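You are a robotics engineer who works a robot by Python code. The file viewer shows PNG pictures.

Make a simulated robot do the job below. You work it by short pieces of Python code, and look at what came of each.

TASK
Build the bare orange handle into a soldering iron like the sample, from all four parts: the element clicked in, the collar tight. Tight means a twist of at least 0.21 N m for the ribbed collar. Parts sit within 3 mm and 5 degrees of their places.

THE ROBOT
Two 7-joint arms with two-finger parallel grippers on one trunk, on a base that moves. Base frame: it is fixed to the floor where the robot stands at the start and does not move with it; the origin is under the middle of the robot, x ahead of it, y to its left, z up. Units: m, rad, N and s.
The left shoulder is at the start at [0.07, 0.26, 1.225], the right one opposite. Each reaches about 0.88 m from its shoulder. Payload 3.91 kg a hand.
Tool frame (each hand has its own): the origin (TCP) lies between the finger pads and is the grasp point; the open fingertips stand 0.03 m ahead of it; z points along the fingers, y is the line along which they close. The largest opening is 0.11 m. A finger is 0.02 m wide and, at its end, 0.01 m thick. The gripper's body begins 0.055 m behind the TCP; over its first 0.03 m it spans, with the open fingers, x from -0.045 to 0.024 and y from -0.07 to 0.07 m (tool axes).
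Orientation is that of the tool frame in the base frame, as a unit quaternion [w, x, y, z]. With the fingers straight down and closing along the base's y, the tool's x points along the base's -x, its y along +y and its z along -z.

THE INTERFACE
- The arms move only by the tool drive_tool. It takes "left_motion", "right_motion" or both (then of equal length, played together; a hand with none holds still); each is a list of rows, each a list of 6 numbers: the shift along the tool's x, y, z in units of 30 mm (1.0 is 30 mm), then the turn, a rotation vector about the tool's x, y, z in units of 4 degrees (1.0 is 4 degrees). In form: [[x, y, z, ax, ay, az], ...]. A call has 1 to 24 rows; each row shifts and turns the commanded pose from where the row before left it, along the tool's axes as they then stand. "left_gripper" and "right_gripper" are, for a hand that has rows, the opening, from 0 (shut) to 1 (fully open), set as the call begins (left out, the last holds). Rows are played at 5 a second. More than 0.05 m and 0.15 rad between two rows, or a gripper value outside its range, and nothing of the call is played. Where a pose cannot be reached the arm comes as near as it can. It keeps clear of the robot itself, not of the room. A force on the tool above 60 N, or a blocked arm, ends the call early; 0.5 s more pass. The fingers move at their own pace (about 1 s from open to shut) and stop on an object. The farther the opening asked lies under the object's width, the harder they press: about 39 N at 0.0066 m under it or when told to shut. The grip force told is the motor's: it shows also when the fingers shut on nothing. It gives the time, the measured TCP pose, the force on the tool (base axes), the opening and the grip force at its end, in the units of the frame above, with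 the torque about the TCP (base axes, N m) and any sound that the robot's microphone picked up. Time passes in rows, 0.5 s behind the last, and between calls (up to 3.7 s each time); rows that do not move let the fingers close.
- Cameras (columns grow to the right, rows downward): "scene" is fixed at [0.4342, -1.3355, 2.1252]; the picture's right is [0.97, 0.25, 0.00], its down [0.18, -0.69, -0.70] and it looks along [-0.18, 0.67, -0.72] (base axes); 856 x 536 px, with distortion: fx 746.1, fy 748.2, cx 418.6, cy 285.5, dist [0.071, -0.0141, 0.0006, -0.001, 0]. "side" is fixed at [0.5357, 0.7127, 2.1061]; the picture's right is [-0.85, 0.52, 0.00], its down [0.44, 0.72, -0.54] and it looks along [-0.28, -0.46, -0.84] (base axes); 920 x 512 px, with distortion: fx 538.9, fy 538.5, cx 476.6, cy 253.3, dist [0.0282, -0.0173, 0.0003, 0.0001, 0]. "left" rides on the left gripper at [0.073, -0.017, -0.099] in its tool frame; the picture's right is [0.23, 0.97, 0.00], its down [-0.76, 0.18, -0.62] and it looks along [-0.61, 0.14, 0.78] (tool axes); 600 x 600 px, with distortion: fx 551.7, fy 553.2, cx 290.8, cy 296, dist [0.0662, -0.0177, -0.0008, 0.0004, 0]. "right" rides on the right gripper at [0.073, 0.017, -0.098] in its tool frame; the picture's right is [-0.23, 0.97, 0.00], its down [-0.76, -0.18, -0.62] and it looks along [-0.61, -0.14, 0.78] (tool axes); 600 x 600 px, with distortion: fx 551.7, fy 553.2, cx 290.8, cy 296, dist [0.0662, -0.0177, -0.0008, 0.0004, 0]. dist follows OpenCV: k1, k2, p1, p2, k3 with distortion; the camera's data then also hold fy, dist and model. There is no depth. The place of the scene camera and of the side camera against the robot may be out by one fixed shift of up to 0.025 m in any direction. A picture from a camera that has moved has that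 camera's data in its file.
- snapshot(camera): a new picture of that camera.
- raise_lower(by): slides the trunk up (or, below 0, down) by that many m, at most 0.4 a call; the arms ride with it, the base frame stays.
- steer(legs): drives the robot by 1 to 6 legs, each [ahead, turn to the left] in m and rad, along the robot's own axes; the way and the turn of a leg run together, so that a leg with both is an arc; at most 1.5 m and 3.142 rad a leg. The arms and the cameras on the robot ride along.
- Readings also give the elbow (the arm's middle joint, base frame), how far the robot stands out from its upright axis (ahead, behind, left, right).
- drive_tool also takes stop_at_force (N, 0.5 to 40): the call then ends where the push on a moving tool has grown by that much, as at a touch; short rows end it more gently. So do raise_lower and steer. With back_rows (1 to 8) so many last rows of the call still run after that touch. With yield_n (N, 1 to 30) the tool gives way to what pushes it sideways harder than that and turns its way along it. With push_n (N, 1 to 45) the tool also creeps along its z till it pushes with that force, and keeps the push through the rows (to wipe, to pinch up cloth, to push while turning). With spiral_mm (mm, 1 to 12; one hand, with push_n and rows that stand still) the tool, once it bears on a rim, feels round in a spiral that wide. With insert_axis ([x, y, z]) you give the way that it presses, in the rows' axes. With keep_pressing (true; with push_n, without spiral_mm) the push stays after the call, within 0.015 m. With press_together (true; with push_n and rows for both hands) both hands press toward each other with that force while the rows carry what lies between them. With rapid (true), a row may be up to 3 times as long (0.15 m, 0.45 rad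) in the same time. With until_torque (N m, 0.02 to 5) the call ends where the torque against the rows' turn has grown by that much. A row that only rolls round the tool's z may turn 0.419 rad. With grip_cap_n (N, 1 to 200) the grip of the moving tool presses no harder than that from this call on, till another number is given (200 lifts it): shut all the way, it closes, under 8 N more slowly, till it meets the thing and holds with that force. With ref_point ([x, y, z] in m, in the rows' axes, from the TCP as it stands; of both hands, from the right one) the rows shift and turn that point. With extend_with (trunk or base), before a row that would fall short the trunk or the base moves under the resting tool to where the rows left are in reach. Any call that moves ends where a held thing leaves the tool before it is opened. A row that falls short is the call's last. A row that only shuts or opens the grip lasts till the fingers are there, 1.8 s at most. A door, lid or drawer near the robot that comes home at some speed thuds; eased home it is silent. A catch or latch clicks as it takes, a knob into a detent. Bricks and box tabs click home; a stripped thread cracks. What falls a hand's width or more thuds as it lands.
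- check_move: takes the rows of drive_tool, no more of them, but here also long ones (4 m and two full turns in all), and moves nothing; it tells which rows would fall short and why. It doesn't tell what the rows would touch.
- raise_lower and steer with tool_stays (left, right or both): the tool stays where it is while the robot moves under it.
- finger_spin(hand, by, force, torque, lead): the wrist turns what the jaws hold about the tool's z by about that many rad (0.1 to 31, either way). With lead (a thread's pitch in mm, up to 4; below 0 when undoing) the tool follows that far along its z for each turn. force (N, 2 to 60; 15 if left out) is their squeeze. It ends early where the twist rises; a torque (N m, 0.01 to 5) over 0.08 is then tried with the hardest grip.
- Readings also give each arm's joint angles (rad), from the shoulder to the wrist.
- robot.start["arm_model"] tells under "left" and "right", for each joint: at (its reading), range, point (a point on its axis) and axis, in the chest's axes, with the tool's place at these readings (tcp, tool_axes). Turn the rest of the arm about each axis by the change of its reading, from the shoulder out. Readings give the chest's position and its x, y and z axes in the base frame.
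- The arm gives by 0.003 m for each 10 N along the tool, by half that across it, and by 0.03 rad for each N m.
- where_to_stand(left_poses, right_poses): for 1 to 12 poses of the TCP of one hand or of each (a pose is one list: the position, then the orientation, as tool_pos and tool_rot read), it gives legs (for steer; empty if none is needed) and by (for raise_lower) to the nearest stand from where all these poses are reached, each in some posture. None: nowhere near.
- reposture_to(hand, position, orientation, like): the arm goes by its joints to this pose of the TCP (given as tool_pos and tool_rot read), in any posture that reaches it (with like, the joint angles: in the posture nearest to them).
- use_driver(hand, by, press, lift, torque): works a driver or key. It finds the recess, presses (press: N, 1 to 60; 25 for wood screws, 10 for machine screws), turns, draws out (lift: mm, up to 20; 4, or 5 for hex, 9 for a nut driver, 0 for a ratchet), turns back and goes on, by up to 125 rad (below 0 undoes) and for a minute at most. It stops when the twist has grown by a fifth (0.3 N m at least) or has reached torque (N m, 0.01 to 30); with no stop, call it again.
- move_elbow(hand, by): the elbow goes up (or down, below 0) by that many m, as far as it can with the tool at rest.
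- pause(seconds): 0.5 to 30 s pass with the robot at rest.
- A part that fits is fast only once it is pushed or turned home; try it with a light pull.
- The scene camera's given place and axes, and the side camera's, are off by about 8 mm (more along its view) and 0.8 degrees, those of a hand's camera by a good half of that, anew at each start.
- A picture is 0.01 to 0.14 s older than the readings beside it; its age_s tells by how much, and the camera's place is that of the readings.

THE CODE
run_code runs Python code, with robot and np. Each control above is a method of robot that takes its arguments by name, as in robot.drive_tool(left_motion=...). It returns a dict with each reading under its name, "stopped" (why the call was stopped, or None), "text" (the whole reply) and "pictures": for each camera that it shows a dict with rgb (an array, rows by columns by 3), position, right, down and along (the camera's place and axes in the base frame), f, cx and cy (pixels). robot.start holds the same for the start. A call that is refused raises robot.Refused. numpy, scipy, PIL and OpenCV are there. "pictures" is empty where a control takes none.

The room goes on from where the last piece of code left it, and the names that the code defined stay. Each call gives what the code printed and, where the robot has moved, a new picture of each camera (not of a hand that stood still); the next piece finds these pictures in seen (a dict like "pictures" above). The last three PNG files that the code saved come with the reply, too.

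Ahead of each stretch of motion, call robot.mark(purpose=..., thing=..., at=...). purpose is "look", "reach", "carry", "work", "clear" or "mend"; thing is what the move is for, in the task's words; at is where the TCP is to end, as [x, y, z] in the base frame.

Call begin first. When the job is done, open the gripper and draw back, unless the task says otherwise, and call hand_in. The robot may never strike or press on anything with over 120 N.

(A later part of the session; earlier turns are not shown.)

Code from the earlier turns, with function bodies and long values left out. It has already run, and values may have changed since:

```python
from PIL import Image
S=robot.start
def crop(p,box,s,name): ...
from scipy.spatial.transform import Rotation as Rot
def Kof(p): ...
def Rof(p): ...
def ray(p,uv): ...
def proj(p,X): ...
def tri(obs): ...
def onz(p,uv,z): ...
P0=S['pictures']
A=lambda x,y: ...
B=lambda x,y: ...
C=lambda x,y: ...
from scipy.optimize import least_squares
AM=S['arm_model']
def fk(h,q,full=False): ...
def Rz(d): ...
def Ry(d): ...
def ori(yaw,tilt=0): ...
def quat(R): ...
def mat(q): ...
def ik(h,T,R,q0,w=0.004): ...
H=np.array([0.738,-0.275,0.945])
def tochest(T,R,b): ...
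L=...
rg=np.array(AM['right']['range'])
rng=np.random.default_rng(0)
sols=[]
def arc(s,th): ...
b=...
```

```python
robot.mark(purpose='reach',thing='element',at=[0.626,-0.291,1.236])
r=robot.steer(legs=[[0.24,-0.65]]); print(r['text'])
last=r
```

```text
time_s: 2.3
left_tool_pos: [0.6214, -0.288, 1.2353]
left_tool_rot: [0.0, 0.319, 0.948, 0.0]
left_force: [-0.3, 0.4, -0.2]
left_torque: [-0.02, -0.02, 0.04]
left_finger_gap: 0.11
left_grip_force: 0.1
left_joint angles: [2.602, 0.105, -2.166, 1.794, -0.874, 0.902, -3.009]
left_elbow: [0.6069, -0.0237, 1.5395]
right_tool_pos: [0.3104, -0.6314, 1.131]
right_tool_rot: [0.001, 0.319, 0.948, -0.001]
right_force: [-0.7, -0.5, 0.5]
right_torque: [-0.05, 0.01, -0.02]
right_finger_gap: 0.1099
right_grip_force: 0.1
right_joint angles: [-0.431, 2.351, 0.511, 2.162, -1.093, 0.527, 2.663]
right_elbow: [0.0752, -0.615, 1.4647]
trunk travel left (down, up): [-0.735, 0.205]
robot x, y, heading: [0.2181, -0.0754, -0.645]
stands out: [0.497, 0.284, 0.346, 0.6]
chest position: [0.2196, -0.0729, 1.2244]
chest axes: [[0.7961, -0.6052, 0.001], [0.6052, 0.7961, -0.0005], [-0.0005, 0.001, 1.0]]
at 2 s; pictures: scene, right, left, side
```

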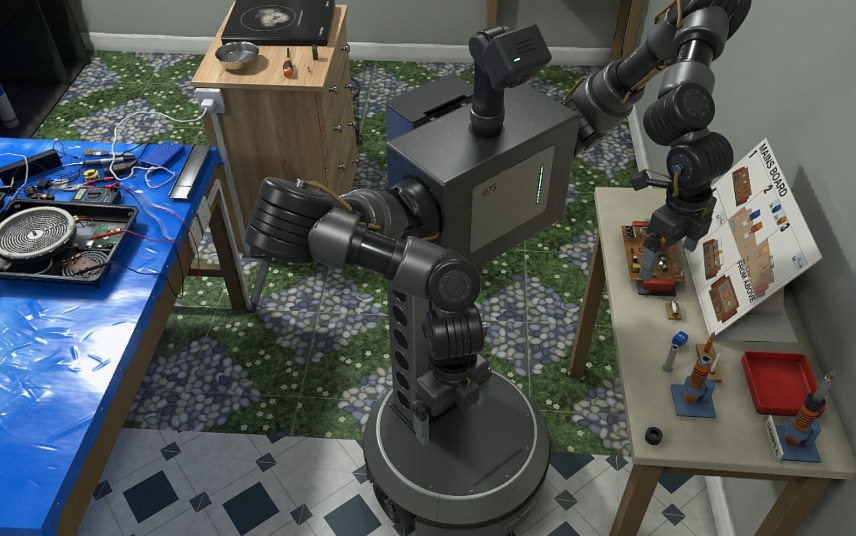

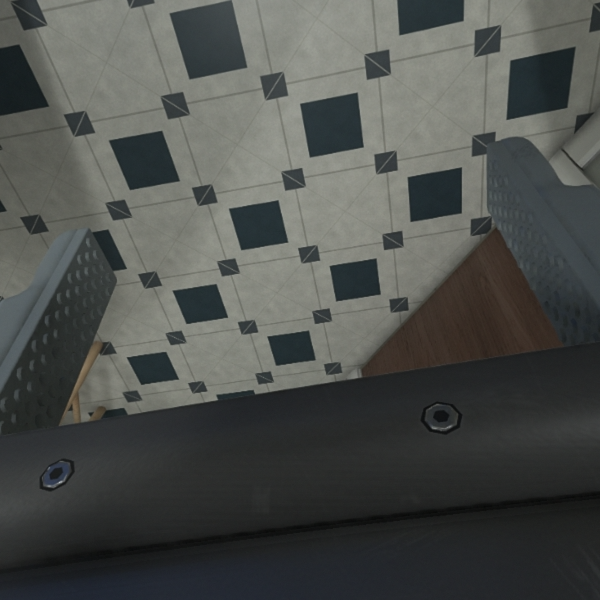

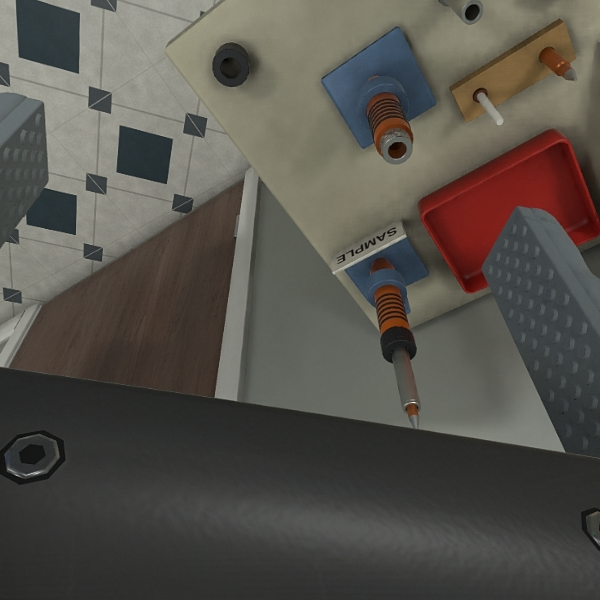

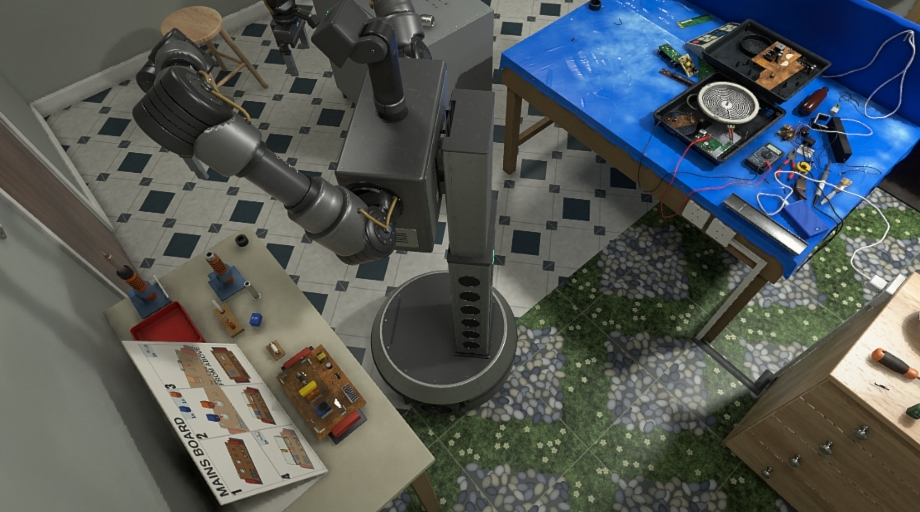

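```python
from PIL import ImageDraw
V={}
def grab(name,cam='left',n=4):
    ims=[]
    for i in range(n):
        s=robot.snapshot(camera=cam); p=s['pictures'][cam]; ims.append(p['rgb'].astype(float))
    p=dict(p); p['rgb']=np.mean(ims,0).round().astype(np.uint8)
    src=s if 'left_tool_pos' in s else last
    p['T']=np.array(src['left_tool_pos']); p['R']=mat(src['left_tool_rot']); p['gap']=src['left_finger_gap']
    V[name]=p; return s
def zoom(p,box,s,name,marks=(),gam=1.0,step=10):
    x0,y0,x1,y1=box
    a=(255*(p['rgb']/255.)**gam).astype(np.uint8)
    im=Image.fromarray(a).crop(box).resize((int((x1-x0)*s),int((y1-y0)*s)),Image.BICUBIC); d=ImageDraw.Draw(im)
    for x in range(-(-x0//step)*step,x1,step):
        X=(x-x0+.5)*s; d.line([X,0,X,8],fill='yellow'); d.text((X+2,8),str(x),fill='yellow')
    for y in range(-(-y0//step)*step,y1,step):
        Y=(y-y0+.5)*s; d.line([0,Y,8,Y],fill='yellow'); d.text((10,Y-5),str(y),fill='yellow')
    for u,v in marks:
        X=(u-x0+.5)*s;Y=(v-y0+.5)*s; d.ellipse([X-1.5,Y-1.5,X+1.5,Y+1.5],fill=(0,255,0))
    im.save(name)
s=grab('v1'); print(s['text'])
p=V['v1']; print(p['R'].T@(p['position']-p['T']),p['R'].T@Rof(p))
p=P0['left']; p['T']=np.array(S['left_tool_pos']);p['R']=mat(S['left_tool_rot']);V['v0']=p; print(p['R'].T@(p['position']-p['T']),p['R'].T@Rof(p))
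zoom(V['v1'],(310,0,600,180),4,'a.png',step=20); zoom(V['v1'],(330,240,470,440),5,'b.png')
```

```text
taken
[ 0.0735 -0.018  -0.0984] [[ 0.225  -0.7619 -0.6074]
 [ 0.9743  0.1762  0.1399]
 [ 0.0004 -0.6233  0.782 ]]
[ 0.0734 -0.0183 -0.0971] [[ 0.2272 -0.7615 -0.607 ]
 [ 0.9738  0.1787  0.1403]
 [ 0.0017 -0.623   0.7822]]
at 2 s; pictures: a.png, b.png
```

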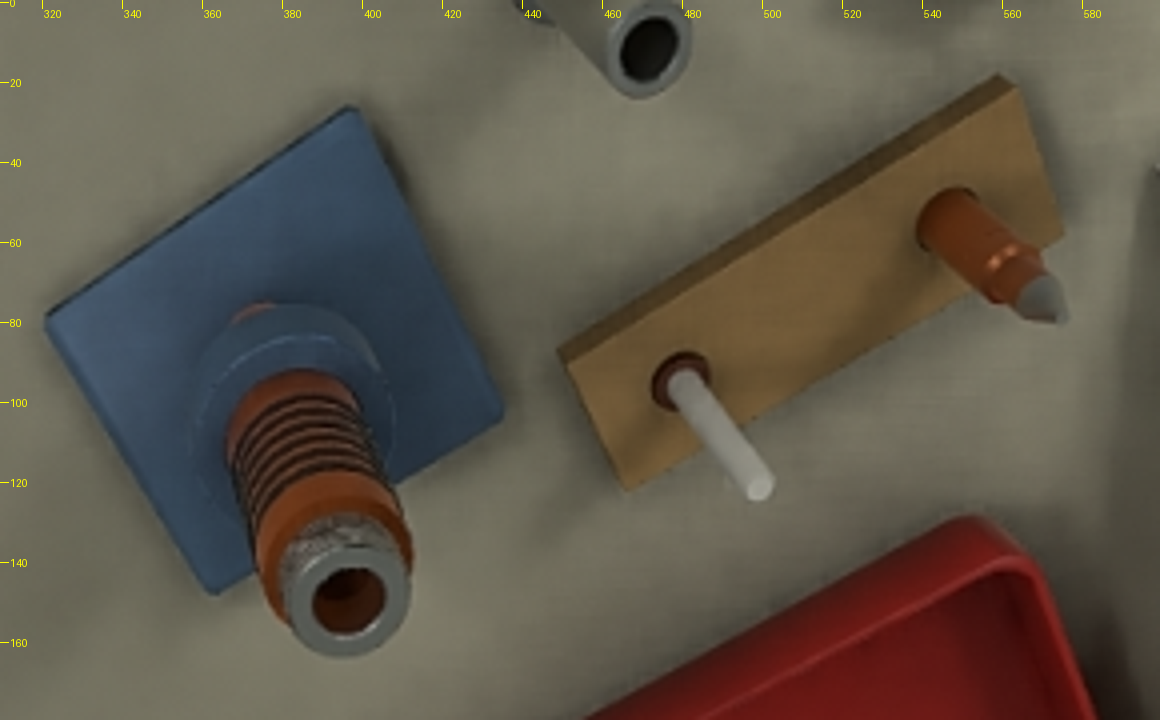

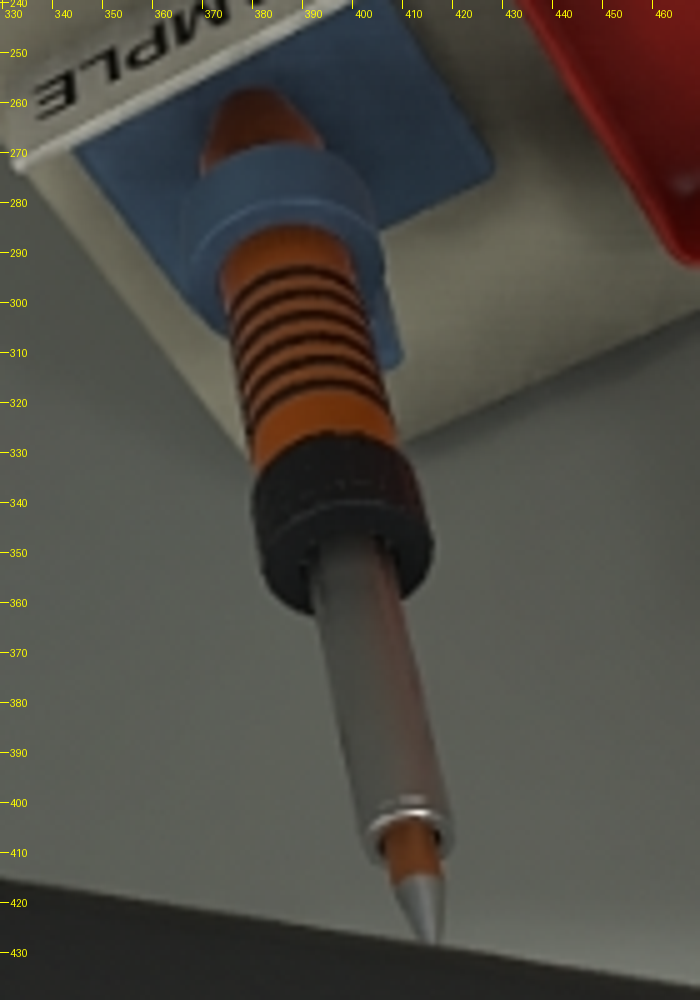

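```python
v0,v1=V['v0'],V['v1']
print('tip top',tri([(v0,C(140,503)),(v1,(575.5,79.5))]))
print('rack c',tri([(v0,C(296,288)),(v1,(563.5,22))]),tri([(v0,C(310,413)),(v1,(575.3,58))]))
print('collar',tri([(P0['right'],(367.5,298)),(v1,(230.5,68))]))
print('corner',tri([(P0['right'],(308,269)),(v1,(165,50))]))
print('base',tri([(P0['right'],(438.5,312.5)),(v1,(321,80))]),tri([(P0['right'],(517.5,289.5)),(v1,(398,27))]))
for n,uv,z in [('el top',(499,121),0.877),('el bot',(479.5,94.7),0.816),('handle',(396.5,149.5),0.948),('slv',(471.5,11.7),0.877),('tip',(575.5,79.5),0.878),('collar',(230.5,68),0.824),('sample tip',(415.5,430),1.045),('sample sl',(411.5,407),1.0235),('sample col',(399,351.5),0.956)]: print(n,onz(v1,uv,z))
for i in range(3):
    p=robot.snapshot(camera='left')['pictures']['left']; print(p['position'],p['along'])
from scipy.spatial.transform import Slerp
from scipy.interpolate import CubicSpline, PchipInterpolator
def rows_of(T0,R0,poses):
    rows=[];T,R=T0,R0
    for t,r in poses:
        rows.append(list(R.T@(t-T)/0.03)+list(np.degrees(Rot.from_matrix(R.T@r).as_rotvec())/4)); T,R=t,r
    return [[float(x) for x in r] for r in rows]
def path(T0,R0,wps,v=0.03,w=7.0,nmin=2):
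    Ts=np.array([T0]+[np.array(t,float) for t,r in wps]); Rs=Rot.from_matrix([R0]+[r for t,r in wps])
    c=np.r_[0,np.cumsum([max(np.linalg.norm(Ts[i+1]-Ts[i])/v,np.degrees((Rs[i].inv()*Rs[i+1]).magnitude())/w,1e-3) for i in range(len(wps))])]
    f=PchipInterpolator(c,Ts); g=Slerp(c,Rs)
    n=min(24,max(nmin,int(np.ceil(c[-1]*1.15+1))))
    wt=np.minimum(1,np.minimum(np.arange(1,n+1),np.arange(n,0,-1))/2.5); u=np.cumsum(wt)/wt.sum()*c[-1]; u[-1]=c[-1]
    return [(f(x),g(x).as_matrix()) for x in u]
print(last['left_tool_pos'],last['left_tool_rot'])
```

```text
tip top (array([ 0.7667, -0.1185,  0.8938]), [2.0, 2.0])
rack c (array([ 0.7467, -0.1015,  0.8232]), [4.5, 4.5]) (array([ 0.7792, -0.0967,  0.8307]), [2.0, 2.0])
collar (array([ 0.6686, -0.3723,  0.8238]), [4.3, 4.3])
corner (array([ 0.6354, -0.4222,  0.8066]), [4.1, 4.1])
base (array([ 0.7163, -0.3054,  0.8071]), [5.3, 5.3]) (array([ 0.7039, -0.2291,  0.807 ]), [6.6, 6.6])
el top [ 0.7852 -0.1723  0.877 ]
el bot [ 0.7842 -0.1724  0.816 ]
handle [ 0.7391 -0.2571  0.948 ]
slv [ 0.6943 -0.1756  0.877 ]
tip [ 0.7765 -0.1124  0.878 ]
collar [ 0.6669 -0.3681  0.824 ]
sample tip [ 0.9321 -0.3164  1.045 ]
sample sl [ 0.9293 -0.3151  1.0235]
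sample col [ 0.9298 -0.3153  0.956 ]
[ 0.552  -0.2579  1.3337] [ 0.5684 -0.2557 -0.782 ]
[ 0.552  -0.2579  1.3337] [ 0.5684 -0.2557 -0.782 ]
[ 0.552  -0.2579  1.3337] [ 0.5684 -0.2557 -0.782 ]
[0.6214, -0.288, 1.2353] [0.0, 0.319, 0.948, 0.0]
at 2 s; pictures: none, as the robot has not moved
```

```python
CT=np.array(last['left_tool_pos']); CR=mat(last['left_tool_rot'])
def yawof(R): return np.degrees(np.arctan2(-R[0,1],R[1,1]))
def rep(r):
    T=np.array(r['left_tool_pos']);R=mat(r['left_tool_rot'])
    print('t',r['time_s'],'stopped',r['stopped'],'T',T,'dT',((T-CT)*1000).round(1),'dR',np.degrees(Rot.from_matrix(R@CR.T).as_rotvec()).round(2),'yaw',round(yawof(R),1),'z',R[:,2])
    print('  F',r['left_force'],'M',r['left_torque'],'gap',r['left_finger_gap'],'grip',r['left_grip_force'],'q',r['left_joint angles'],'elbow',r['left_elbow'],'chest',r['chest position'])
    known=set(S.keys())
    for l in r['text'].splitlines():
        if l.split(':')[0] not in known: print('  >>',l)
def play(poses,grip=None,check=False,**kw):
    global CT,CR,last
    rows=rows_of(CT,CR,poses)
    if check: print(robot.check_move(left_motion=rows)['text']); return
    if grip is not None: kw['left_gripper']=grip/0.11
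    r=robot.drive_tool(left_motion=rows,**kw); last=r
    CT,CR=np.array(poses[-1][0]),poses[-1][1]; rep(r); return r
def go(wps,grip=None,v=0.03,w=7.0,check=False,**kw): return play(path(CT,CR,wps,v,w),grip,check,**kw)
go([([0.715,-0.222,1.06],ori(-3)),([0.785,-0.175,0.96],ori(20)),([0.785,-0.175,0.87],ori(20))],check=True)
robot.mark(purpose='reach',thing='element',at=[0.785,-0.175,0.872])
go([([0.715,-0.222,1.06],ori(-3))],grip=0.07)
grab('v2'); zoom(V['v2'],(100,0,600,260),2.4,'a.png',step=20)
```

```text
every row is in reach
t 4.8 stopped None T [ 0.7185 -0.2212  1.0588] dT [ 3.5  0.8 -1.2] dR [0.12 0.11 0.02] yaw -3.0 z [-0.0019  0.0021 -1.    ]
  F [0.2, -0.1, 0.3] M [0.04, 0.01, -0.01] gap 0.0702 grip 0.1 q [2.232, 0.356, -2.244, 1.981, -0.958, 0.414, -2.573] elbow [0.7378, -0.0044, 1.4303] chest [0.2201, -0.0738, 1.2239]
  >> left joints allow a turn about the tool's z of: [0.524, -5.585]
at 5 s; pictures: scene, left, side, a.png
```

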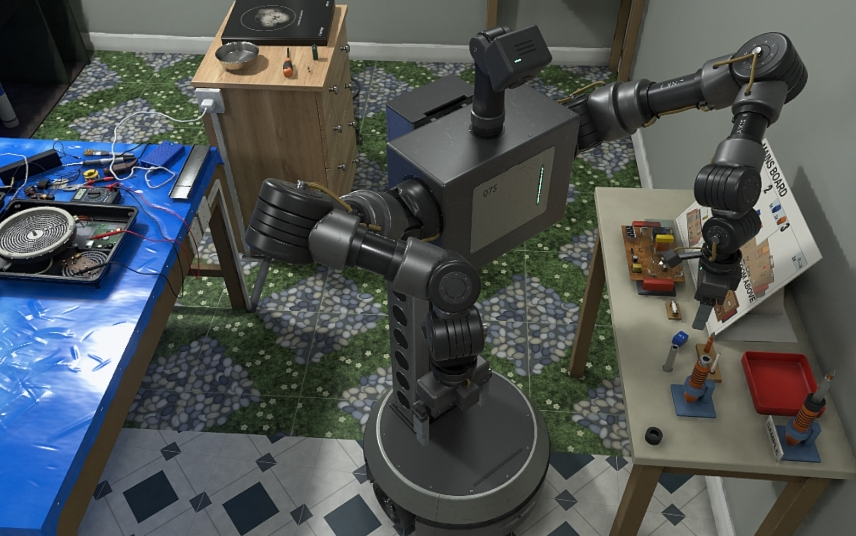

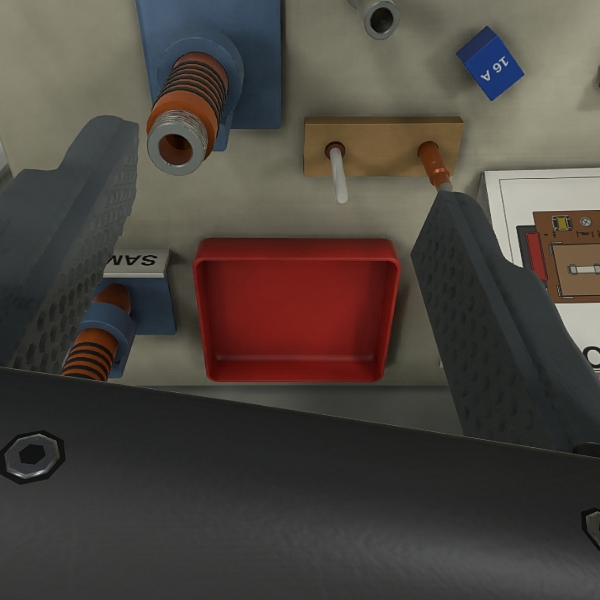

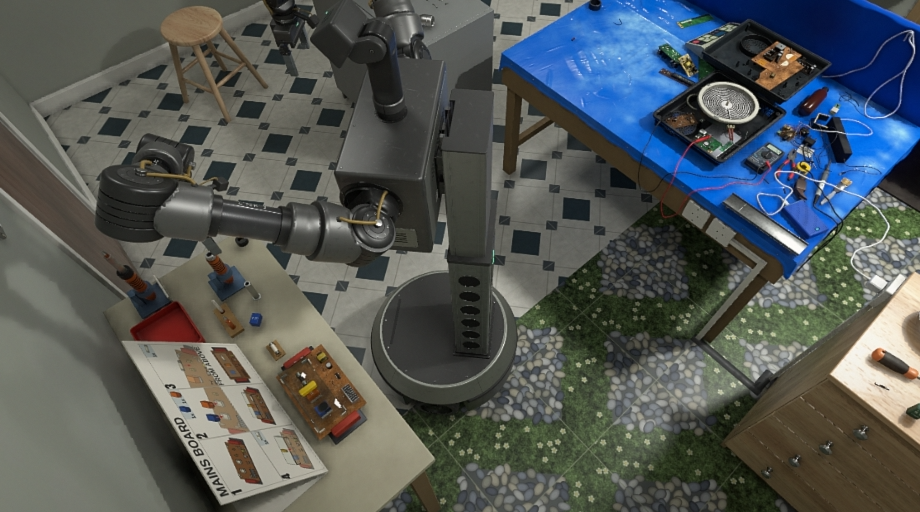

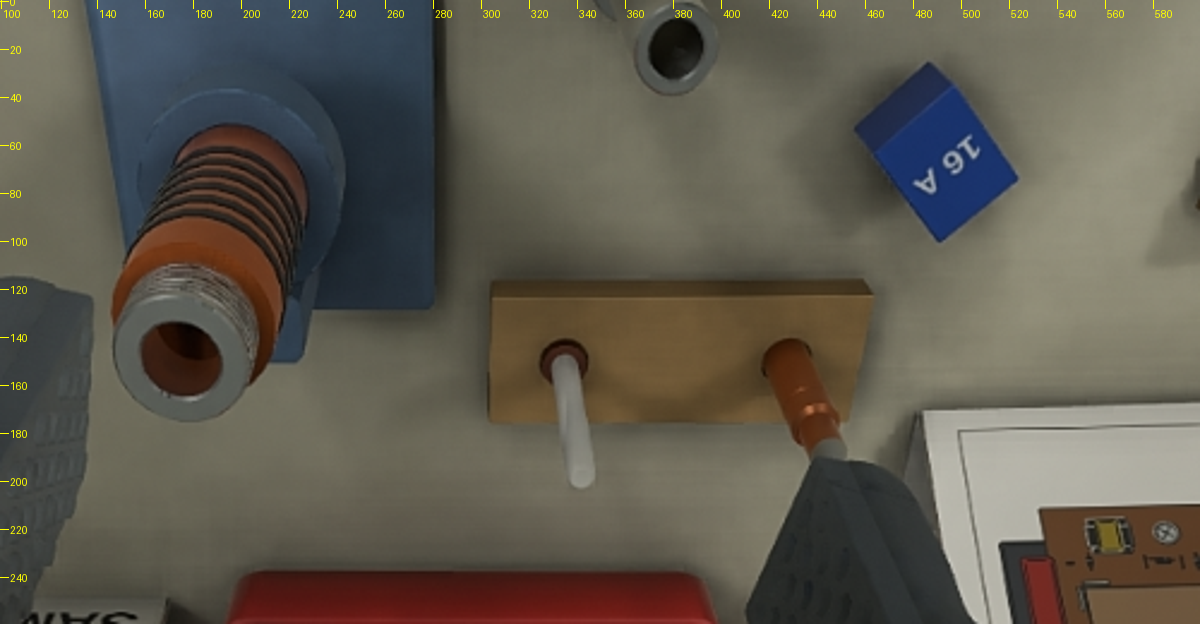

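```python
v2=V['v2']
def ftips(p,gap=None):
    g=p['gap'] if gap is None else gap
    return [proj(p,p['T']+p['R']@np.array([x,y*g/2,0.03])) for x in(-.01,.01) for y in(-1,1)]
print(ftips(v2),v2['R'].T@(v2['position']-v2['T']),v2['R'].T@Rof(v2))
zoom(v2,(70,100,230,250),7,'a.png',ftips(v2),gam=0.8)
zoom(v2,(295,100,505,290),5.5,'b.png',ftips(v2),gam=0.8)
zoom(v0,(0,180,120,300),8,'c.png',gam=0.8)
for n,a,b in [('el top',(499,121),(341.8,197.5)),('el bot',(479.5,94.7),(334.5,150)),('handle',(396.5,149.5),(175.3,149)),('slv',(471.5,11.7),(381,19.8))]: print(n,*tri([(v1,a),(v2,b)]))
```

```text
[array([159.9304, 223.1731]), array([403.4674, 270.7244]), array([166.3511, 155.3136]), array([429.9942, 211.5265])] [ 0.0744 -0.0185 -0.1004] [[ 0.2276 -0.7623 -0.6059]
 [ 0.9738  0.1771  0.143 ]
 [-0.0017 -0.6226  0.7826]]
el top [ 1.0482 -0.0765  0.3655] [1.7, 1.7]
el bot [ 0.8186 -0.1635  0.7392] [3.7, 3.7]
handle [ 0.7171 -0.2574  0.9977] [1.9, 1.9]
slv [ 0.7011 -0.175   0.8537] [3.5, 3.5]
at 5 s; pictures: a.png, b.png, c.png
```

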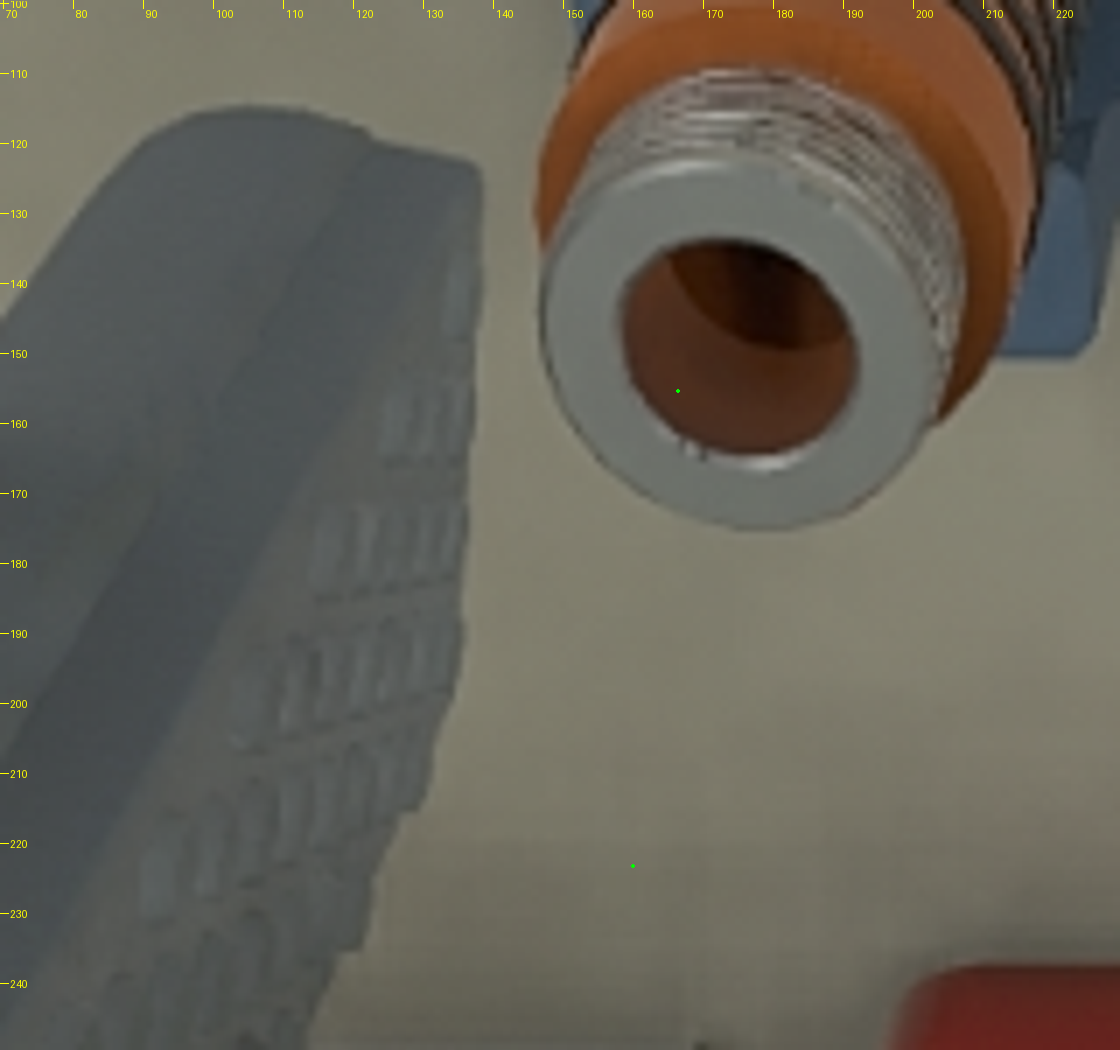

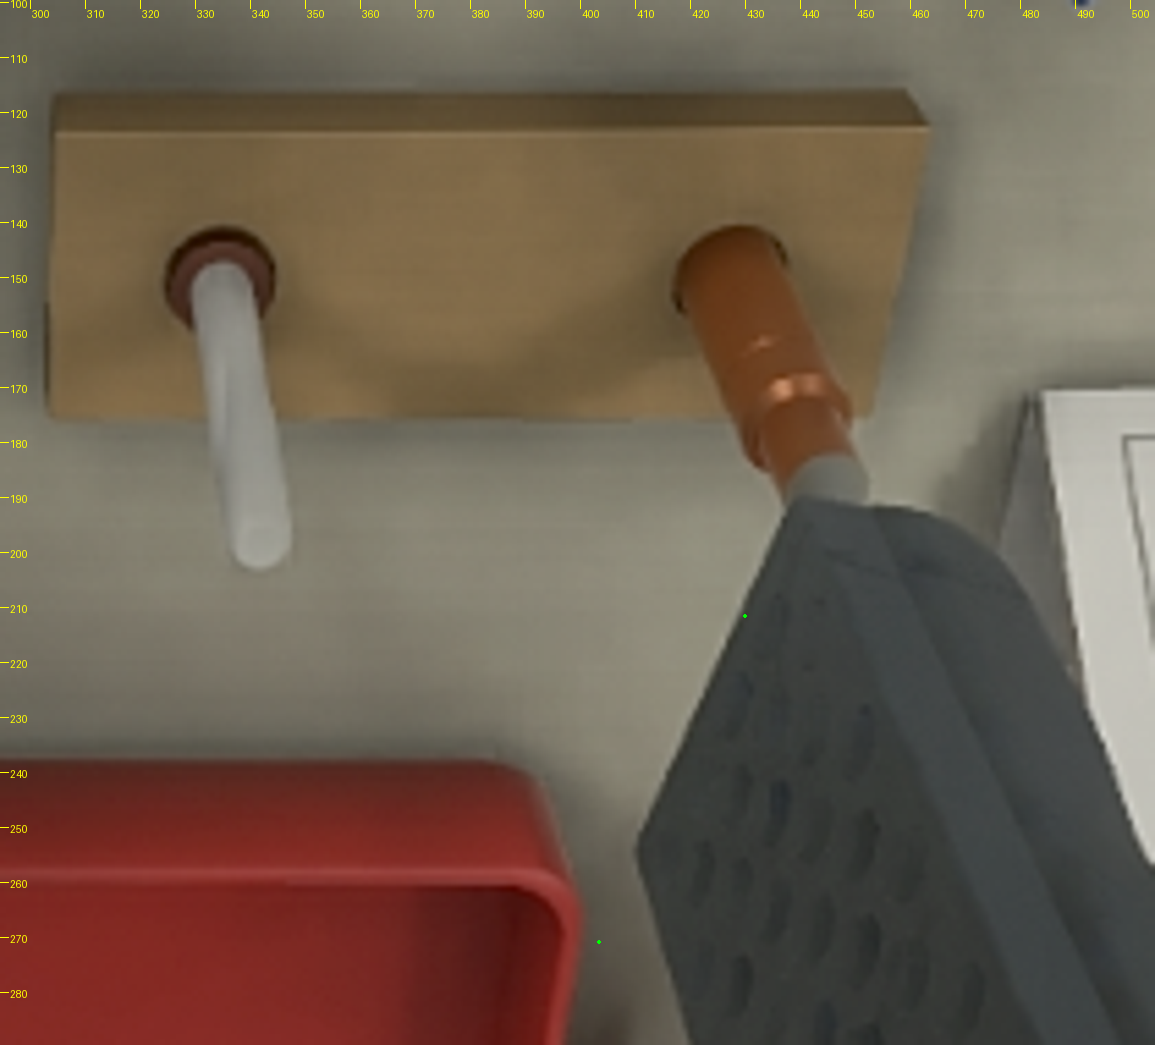

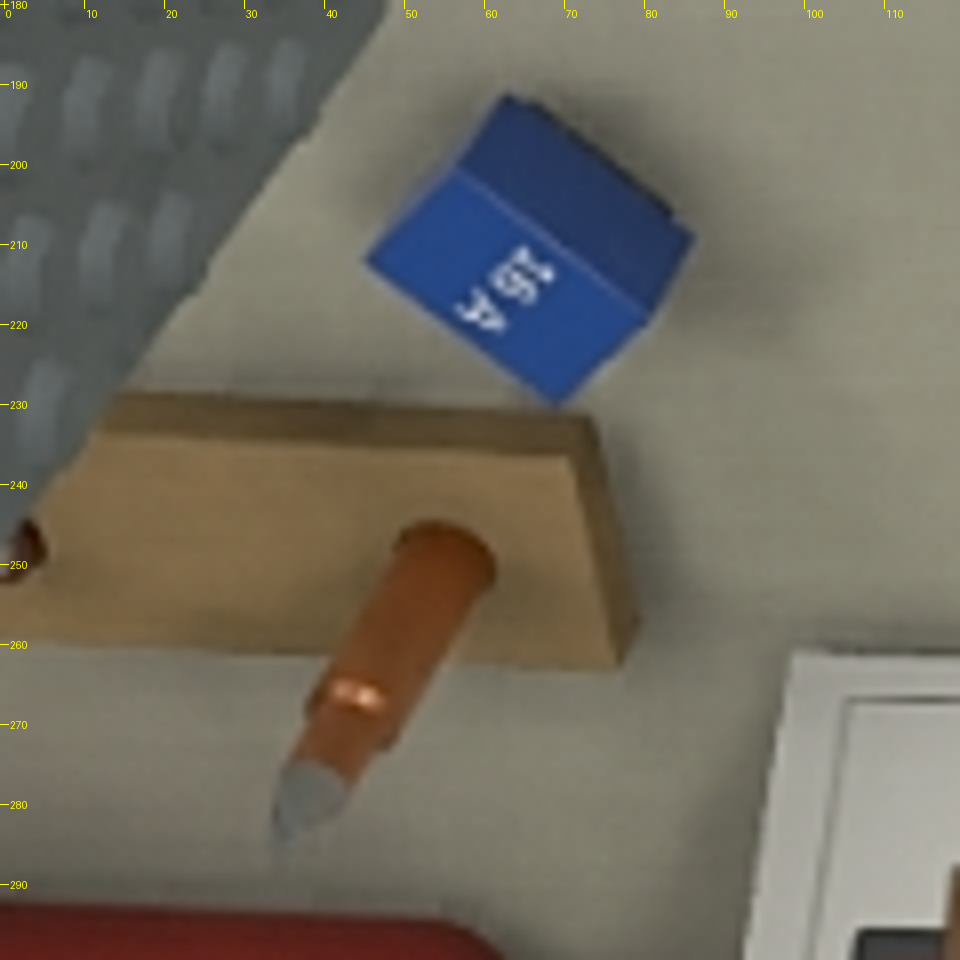

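```python
HT0=np.array([0.0732,-0.0173,-0.0987]); HR0=Rot.from_matrix([v['R'].T@Rof(v) for v in (v0,v1,v2)]).mean().as_matrix()
OBS={'v0':{'rNR':(70.5,236.3),'rFR':(76.5,263.2),'rNRb':(73.5,231.3),'tipH':(55,249.5),'tipT':(34.3,285),'b1':(56.5,200.5),'b2':(80.5,219.3),'b3':(69,230.5),'b4':(44.8,212),'card':(98.5,261)},
'v1':{'rNL':(451,91),'rNR':(563.7,21.5),'rNRb':(559,17.7),'rFR':(575.5,58),'rFL':(466,122),'elH':(479.5,94.7),'tipH':(546,54.5),'han':(396.3,149.3),'elT':(499,121),'tipT':(575.5,79.5),'slT':(471.3,11.5),'pNL':(320.5,80),'pNR':(398,26.5),'pFR':(436,103),'col':(230.5,68),'tc':(165,50),'sT':(415.7,430.5),'sS':(411.5,407),'sC':(399,351.5)},
'v2':{'rNL':(304.3,123.5),'rNR':(463.8,122.3),'rFR':(452.7,175.3),'rFL':(303.3,175.2),'rNRb':(459,115.8),'elH':(334.6,150.5),'tipH':(427.2,150),'elT':(342,197.8),'b1':(495.5,33),'b2':(523.7,73.7),'b3':(491,100.3),'b4':(464.3,60),'card':(484,170.8),'han':(175.2,148.9),'pFR':(280,127.5),'slT':(381,19.6)},
'scene':{'han':A(377,343),'slT':A(227,286),'slB':A(190,392),'col':A(122,712),'elT':A(446,319),'elH':A(412,410),'tipT':A(420,213),'tipH':A(384,305),'sT':A(1021,400),'tc':A(22,843),'pNR':A(205,475),'pNL':A(232,625),'sS':A(998,438),'sC':A(932,547),'rNR':A(333,271),'rFL':A(458,448)},
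'side':{'han':B(598,172),'slT':B(786,318),'slB':B(832,382),'col':B(756,95),'elT':B(618,405),'elH':B(663,458),'tipT':B(668,481),'tipH':B(716,535),'sT':B(58,157),'tc':B(790,28),'pNL':B(722,231),'sS':B(90,180),'sC':B(168,255),'rNR':B(768,543),'rFR':B(707,580)},
'right':{'col':(367.5,298),'tc':(308,269),'pNL':(438,312.5),'pNR':(517.5,289.5)}}
# finger pad corners: (gap, sx, sy, pixel)
FING=[(0.0702,1,1,(438.5,189.5)),(0.0702,-1,1,(410,253.5)),(0.0702,1,-1,(138.7,122.7)),(0.11,1,1,(518,206)),(0.11,-1,1,(481.5,268)),(0.11,1,-1,(44,100.5))]
def toolpose(v):
    Rc=Rof(v)@HR0.T; R=Rot.from_matrix([Rc,v['R']]).mean().as_matrix()
    return (v['T']+v['position']-R@HT0)/2,R
def mk(p,pos,R): 
    q=dict(p); q['position']=pos; q['right'],q['down'],q['along']=R.T; return q
rv=lambda x: Rot.from_rotvec(x).as_matrix()
PT={}
def BA(show=True):
    global HT,HR,CAM,PT,TOOLCAM,POSE
    views=list(OBS); names=sorted({n for v in views for n in OBS[v] if sum(n in OBS[w] for w in views)>1})
    tp={v:toolpose(V[v]) for v in views if v in V}
    def cams(x):
        ht=HT0+HR0@x[:3]; hr=HR0@rv(x[3:6]); c={};ps={}
        for i,v in enumerate(views):
            d=x[9+6*i:15+6*i]
            if v in V:
                T,R=tp[v]; T=T+d[:3]; R=rv(d[3:])@R; c[v]=mk(V[v],T+R@ht,R@hr); ps[v]=(T,R)
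            else: p=P0[v]; c[v]=mk(p,p['position']+Rof(p)@d[:3],rv(d[3:])@Rof(p))
        return ht,hr,c,ps
    n0=9+6*len(views); x0=np.zeros(n0); c=cams(x0)[2]
    x0=np.r_[x0,np.concatenate([PT[n] if n in PT else tri([(c[v],OBS[v][n]) for v in views if n in OBS[v]])[0] for n in names])]
    def f(x,det=False):
        ht,hr,c,ps=cams(x); P=dict(zip(names,x[n0:].reshape(-1,3))); r=[];D={}
        for i,v in enumerate(views):
            ns=[n for n in OBS[v] if n in P]; e=np.atleast_2d(proj(c[v],[P[n] for n in ns]))-np.array([OBS[v][n] for n in ns]); r.append(e.ravel()/0.5); D[v]=dict(zip(ns,e))
            d=x[9+6*i:15+6*i]
            r.append(d/([.0006]*3+[.0015]*3 if v in V else [.02,.02,.03]+[.015]*3 if v!='right' else [.005,.005,.012]+[.008]*3))
        tc=mk(v0,ht,hr)
        e=np.array([proj(tc,[sx*(0.01+x[6]),sy*(g/2+x[7]),0.03+x[8]])-uv for g,sx,sy,uv in FING]); r.append(e.ravel()/0.8); D['fing']=dict(enumerate(e))
        r.append(x[:9]/[.005,.005,.015,.008,.008,.008,.001,.0005,.001])
        return (D,P,ht,hr,c,ps,tc) if det else np.concatenate(r)
    s=least_squares(f,x0,loss='soft_l1',f_scale=2,x_scale=0.001); D,PT,HT,HR,CAM,POSE,TOOLCAM=f(s.x,True)
    sig=np.sqrt(np.diag(np.linalg.inv(s.jac.T@s.jac)))
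    if show:
        print('HT',HT,'x',s.x[:9],'sig',sig[:9])
        for i,v in enumerate(views): print(v,(s.x[9+6*i:15+6*i]*1000).round(1),{n:tuple(e.round(1).tolist()) for n,e in D[v].items() if np.abs(e).max()>0.9})
        print('fing',{n:tuple(e.round(1).tolist()) for n,e in D['fing'].items()})
        for i,n in enumerate(names): print(n,PT[n],(sig[n0+3*i:n0+3*i+3]*1000).round(1))
BA()
```

```text
HT [ 0.0638 -0.0139 -0.0887] x [ 0.0012  0.0016  0.014  -0.0106  0.0014 -0.0004 -0.0004  0.0002  0.0001] sig [0.0005 0.0007 0.0012 0.0029 0.0029 0.0016 0.0001 0.0003 0.001 ]
v0 [-0.4 -0.  -0.1  0.1  0.8 -0.3] {'b4': (-0.2, -1.0)}
v1 [ 0.6  0.3 -0.  -0.3 -1.1  0.5] {}
v2 [-0.2 -0.3  0.   0.5  0.  -1.1] {}
scene [15.7  3.6  7.1  7.7 10.9 -0.6] {}
side [-11.9   3.8  -7.1  12.9  -9.7  -0.3] {}
right [ 2.9  2.  -5.6  1.3 -2.5  1.5] {}
fing {0: (0.9, -0.3), 1: (0.1, 0.4), 2: (0.6, 0.4), 3: (-1.0, -0.6), 4: (0.0, -0.2), 5: (-0.8, 0.4)}
b1 [ 0.7137 -0.1094  0.8268] [1.2 1.2 2.2]
b2 [ 0.7304 -0.0859  0.8281] [1.2 1.3 2.1]
b3 [ 0.7471 -0.0976  0.828 ] [1.2 1.3 2.2]
b4 [ 0.729  -0.1209  0.8279] [1.2 1.2 2.3]
card [ 0.7987 -0.0733  0.8047] [1.5 1.5 2.3]
col [ 0.6829 -0.3719  0.8162] [1.4 1.1 2.9]
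elH [ 0.7989 -0.1765  0.811 ] [1.5 1.2 2.7]
elT [ 0.7984 -0.1765  0.8732] [1.4 1.1 2.4]
han [ 0.7524 -0.2603  0.9428] [1.2 0.7 2.2]
pFR [ 0.7952 -0.2131  0.7984] [ 5.5  1.4 12.8]
pNL [ 0.7291 -0.3045  0.8023] [1.5 1.  2.8]
pNR [ 0.7156 -0.2272  0.8031] [1.4 1.1 2.9]
rFL [ 0.8183 -0.1933  0.8127] [1.7 1.2 2.9]
rFR [ 0.8021 -0.0955  0.8117] [1.4 1.4 2.3]
rNL [ 0.7861 -0.1989  0.8076] [ 5.4  1.7 13.2]
rNR [ 0.7677 -0.1014  0.8104] [1.3 1.3 2.3]
rNRb [ 0.7677 -0.1015  0.7997] [1.4 1.4 2.4]
sC [ 0.9452 -0.3181  0.9499] [2.1 1.1 2.5]
sS [ 0.9446 -0.318   1.017 ] [2.2 1.  2.3]
sT [ 0.9451 -0.3188  1.0403] [2.2 1.  2.2]
slB [ 0.7094 -0.1805  0.8008] [1.5 1.6 2.8]
slT [ 0.7083 -0.1802  0.8722] [1.1 1.  2.4]
tc [ 0.6517 -0.4243  0.7925] [1.4 1.3 3.2]
tipH [ 0.7883 -0.118   0.8115] [1.4 1.3 2.4]
tipT [ 0.7885 -0.1179  0.8754] [1.3 1.2 2.2]
at 5 s; pictures: none, as the robot has not moved
```

```python
print(POSE['v2'][0]-CT, POSE['v1'][0])
CT=POSE['v2'][0].copy()
go([([0.785,-0.184,0.975],ori(17)),([0.7985,-0.1765,0.922],ori(20))],grip=0.03,v=0.025)
grab('v3'); v3=V['v3']
def cam(v):
    T,R=toolpose(v); return mk(v,T+R@HT,R@HR)
print(toolpose(v3)[0]-CT)
zoom(v3,(150,0,600,300),2.6,'a.png',[proj(cam(v3),X) for X in PT.values()],step=20)
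```

```text
[ 0.0026  0.     -0.0003] [ 0.6217 -0.2879  1.2352]
t 7.1 stopped None T [ 0.7988 -0.177   0.922 ] dT [ 0.3 -0.5  0. ] dR [ 0.07  0.25 -0.08] yaw 19.9 z [-0.0043  0.0013 -1.    ]
  F [1.0, 0.4, -0.1] M [0.02, 0.0, 0.01] gap 0.0301 grip 0.1 q [1.848, 0.543, -2.208, 1.784, -1.045, 0.138, -2.517] elbow [0.8008, 0.0282, 1.3015] chest [0.2199, -0.0737, 1.2244]
  >> left joints allow a turn about the tool's z of: [0.524, -5.585]
[-0.0006 -0.0014 -0.0001]
at 7 s; pictures: scene, left, side, a.png
```

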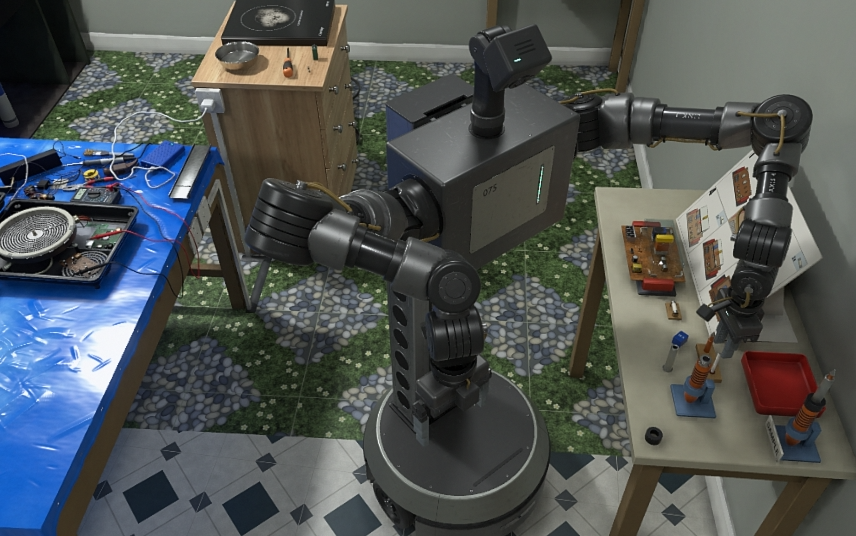

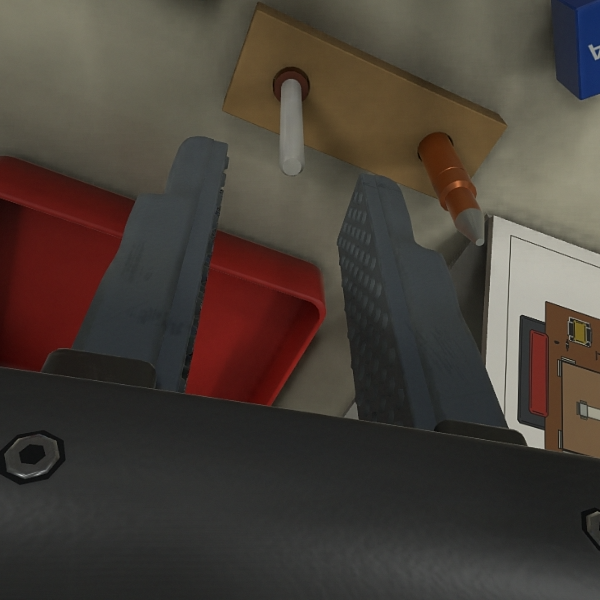

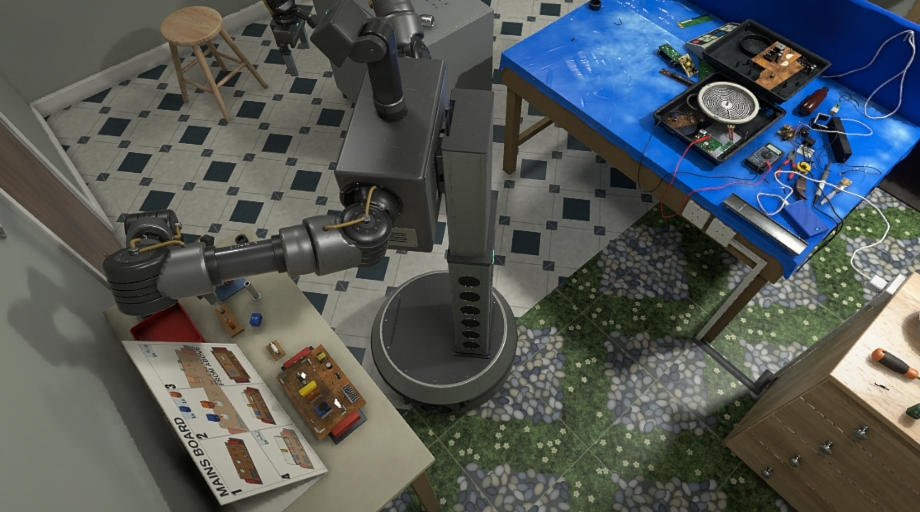

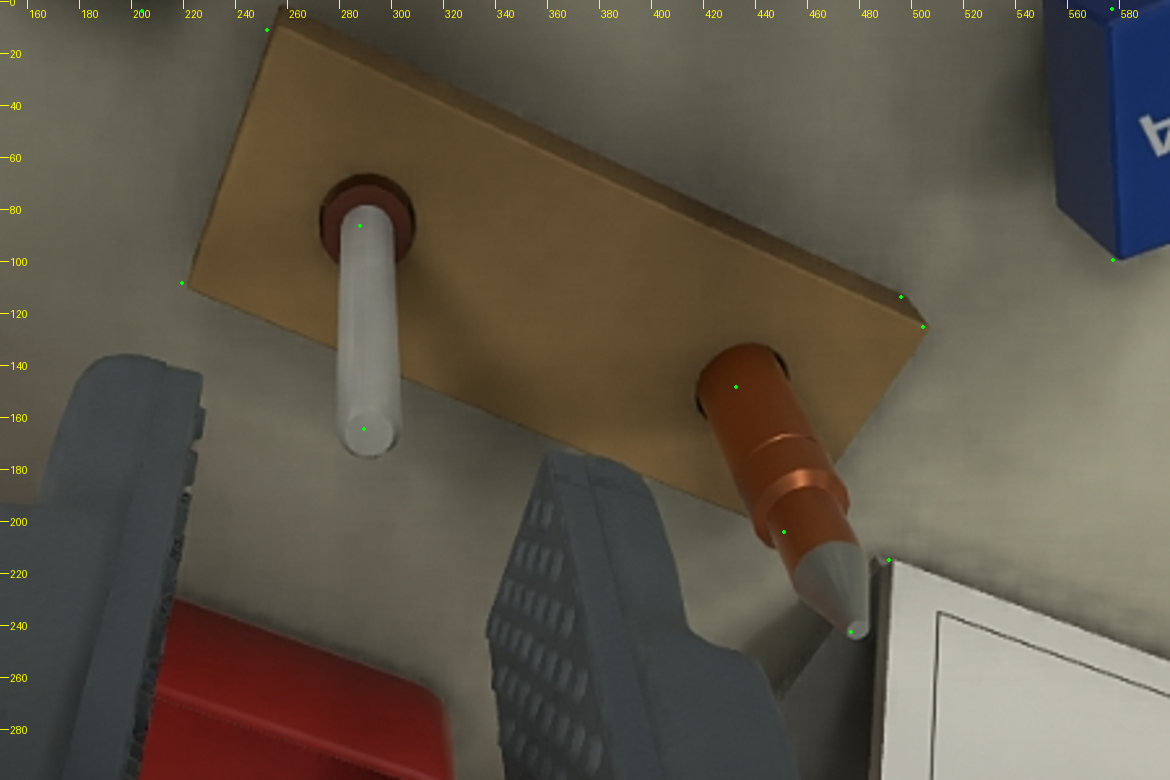

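```python
Z=lambda x,y:(150+x/2.6-.5,y/2.6-.5)
OBS['v3']={'rNL':Z(274,20),'rFL':Z(189,288),'rNR':Z(930,327),'rNRb':Z(905,294),'elH':Z(367.5,222),'elT':Z(369,434),'tipH':Z(742,388),'tipT':Z(857,630),'card':Z(893,561),'b3':Z(1119,261),'b4':Z(1111,25)}
FING+= [(0.0301,1,1,Z(548,451)),(0.0301,-1,1,Z(487,628)),(0.0301,1,-1,Z(202,375))]
BA()
T,R=POSE['v3']; print('pose-CT',T-CT)
for n in('elT','elH','tipT','tipH'): print(n,R.T@(PT[n]-T))
c=CAM['v3']
def dia(c,a,b,z): return np.linalg.norm(onz(c,a,z)-onz(c,b,z))*1000
print('rod',dia(c,Z(337,420),Z(402,420),0.870),'hole',dia(c,Z(319,222),Z(416,222),0.811),'plug',dia(c,Z(325,226),Z(411,226),0.811),'tip',dia(c,Z(702,408),Z(783,371),0.813))
print('bore',dia(CAM['v2'],(158.2,147),(192.3,151),0.943),'neck',dia(CAM['v2'],(147,146),(204,152),0.943),'sleeve',dia(CAM['v2'],(364,22),(398.5,18),0.872),dia(CAM['v2'],(369.5,21),(392.5,19),0.872))
print('collar',dia(CAM['v1'],(211.5,67),(249.5,68),0.816))
zoom(v1,(200,35,265,95),14,'a.png',gam=0.55); zoom(P0['right'],(340,265,395,320),14,'b.png',gam=0.55)
```

```text
HT [ 0.0645 -0.014  -0.0899] x [ 0.0012  0.0017  0.0126 -0.0108  0.0016 -0.0003 -0.0003  0.0007  0.0001] sig [0.0003 0.0007 0.001  0.0021 0.0019 0.0015 0.0001 0.0002 0.001 ]
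v0 [-0.4  0.1 -0.2  0.4  1.  -0.2] {}
v1 [ 0.5  0.2  0.  -0.6 -0.8  0.9] {}
v2 [-0.2 -0.1  0.1  0.6  0.5 -1. ] {'b4': (0.2, 2.6)}
scene [16.3  2.9  6.4  7.8 11.4 -0.1] {}
side [-11.3   4.4  -7.7  12.   -9.   -0.1] {}
right [ 2.9  2.2 -6.9  1.1 -2.7  1.9] {}
v3 [ 0.  -0.2  0.1  0.2 -0.7 -0.2] {}
fing {0: (1.4, -0.0), 1: (0.3, 0.9), 2: (-0.3, 0.4), 3: (-1.4, -0.5), 4: (-0.5, 0.2), 5: (-0.7, 0.7), 6: (-0.1, -0.5), 7: (0.2, -1.0), 8: (1.1, -0.2)}
b1 [ 0.713  -0.1091  0.8279] [0.7 0.8 1.7]
b2 [ 0.7296 -0.0857  0.8292] [0.7 0.8 1.6]
b3 [ 0.7463 -0.0974  0.8291] [0.7 0.8 1.5]
b4 [ 0.7294 -0.1201  0.8286] [0.6 0.7 1.6]
card [ 0.7981 -0.073   0.8058] [0.8 0.9 1.6]
col [ 0.6821 -0.3717  0.8176] [1.  0.8 2.4]
elH [ 0.7972 -0.1767  0.8134] [0.8 0.7 2.1]
elT [ 0.798  -0.1762  0.8741] [0.9 0.7 1.9]
han [ 0.7516 -0.2601  0.9441] [0.8 0.5 1.8]
pFR [ 0.7944 -0.2129  0.7994] [ 5.4  1.1 12.8]
pNL [ 0.7283 -0.3043  0.8037] [1.  0.7 2.3]
pNR [ 0.7148 -0.2271  0.8045] [1.  0.7 2.4]
rFL [ 0.8181 -0.1927  0.813 ] [1.  0.7 2.3]
rFR [ 0.8013 -0.0953  0.8128] [0.8 0.8 1.7]
rNL [ 0.7828 -0.1996  0.8151] [0.8 0.6 2.3]
rNR [ 0.7667 -0.1012  0.8119] [0.7 0.8 1.6]
rNRb [ 0.7666 -0.1015  0.8007] [0.7 0.8 1.6]
sC [ 0.9444 -0.3178  0.9511] [1.6 0.8 2. ]
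sS [ 0.9439 -0.3177  1.0181] [1.7 0.8 1.9]
sT [ 0.9444 -0.3185  1.0414] [1.8 0.8 1.9]
slB [ 0.7085 -0.1804  0.8022] [1.1 1.3 2.3]
slT [ 0.7075 -0.18    0.8735] [0.7 0.6 2. ]
tc [ 0.6509 -0.4242  0.7939] [1.  1.  2.7]
tipH [ 0.7874 -0.1178  0.8128] [0.7 0.8 1.6]
tipT [ 0.7875 -0.1177  0.8763] [0.7 0.7 1.5]
pose-CT [-0.0006 -0.0015 -0.0001]
elT [-0.0008  0.0016  0.0479]
elH [-0.0001  0.0012  0.1085]
tipT [-0.0109  0.0601  0.0458]
tipH [-0.0109  0.0599  0.1093]
rod 6.888695826705231 hole 13.261664092873406 plug 11.779199671091188 tip 12.126581421622113
bore 13.238074465172412 neck 22.134990665597524 sleeve 15.604337805305084 10.411453143590606
collar 33.45948031688346
at 7 s; pictures: a.png, b.png
```

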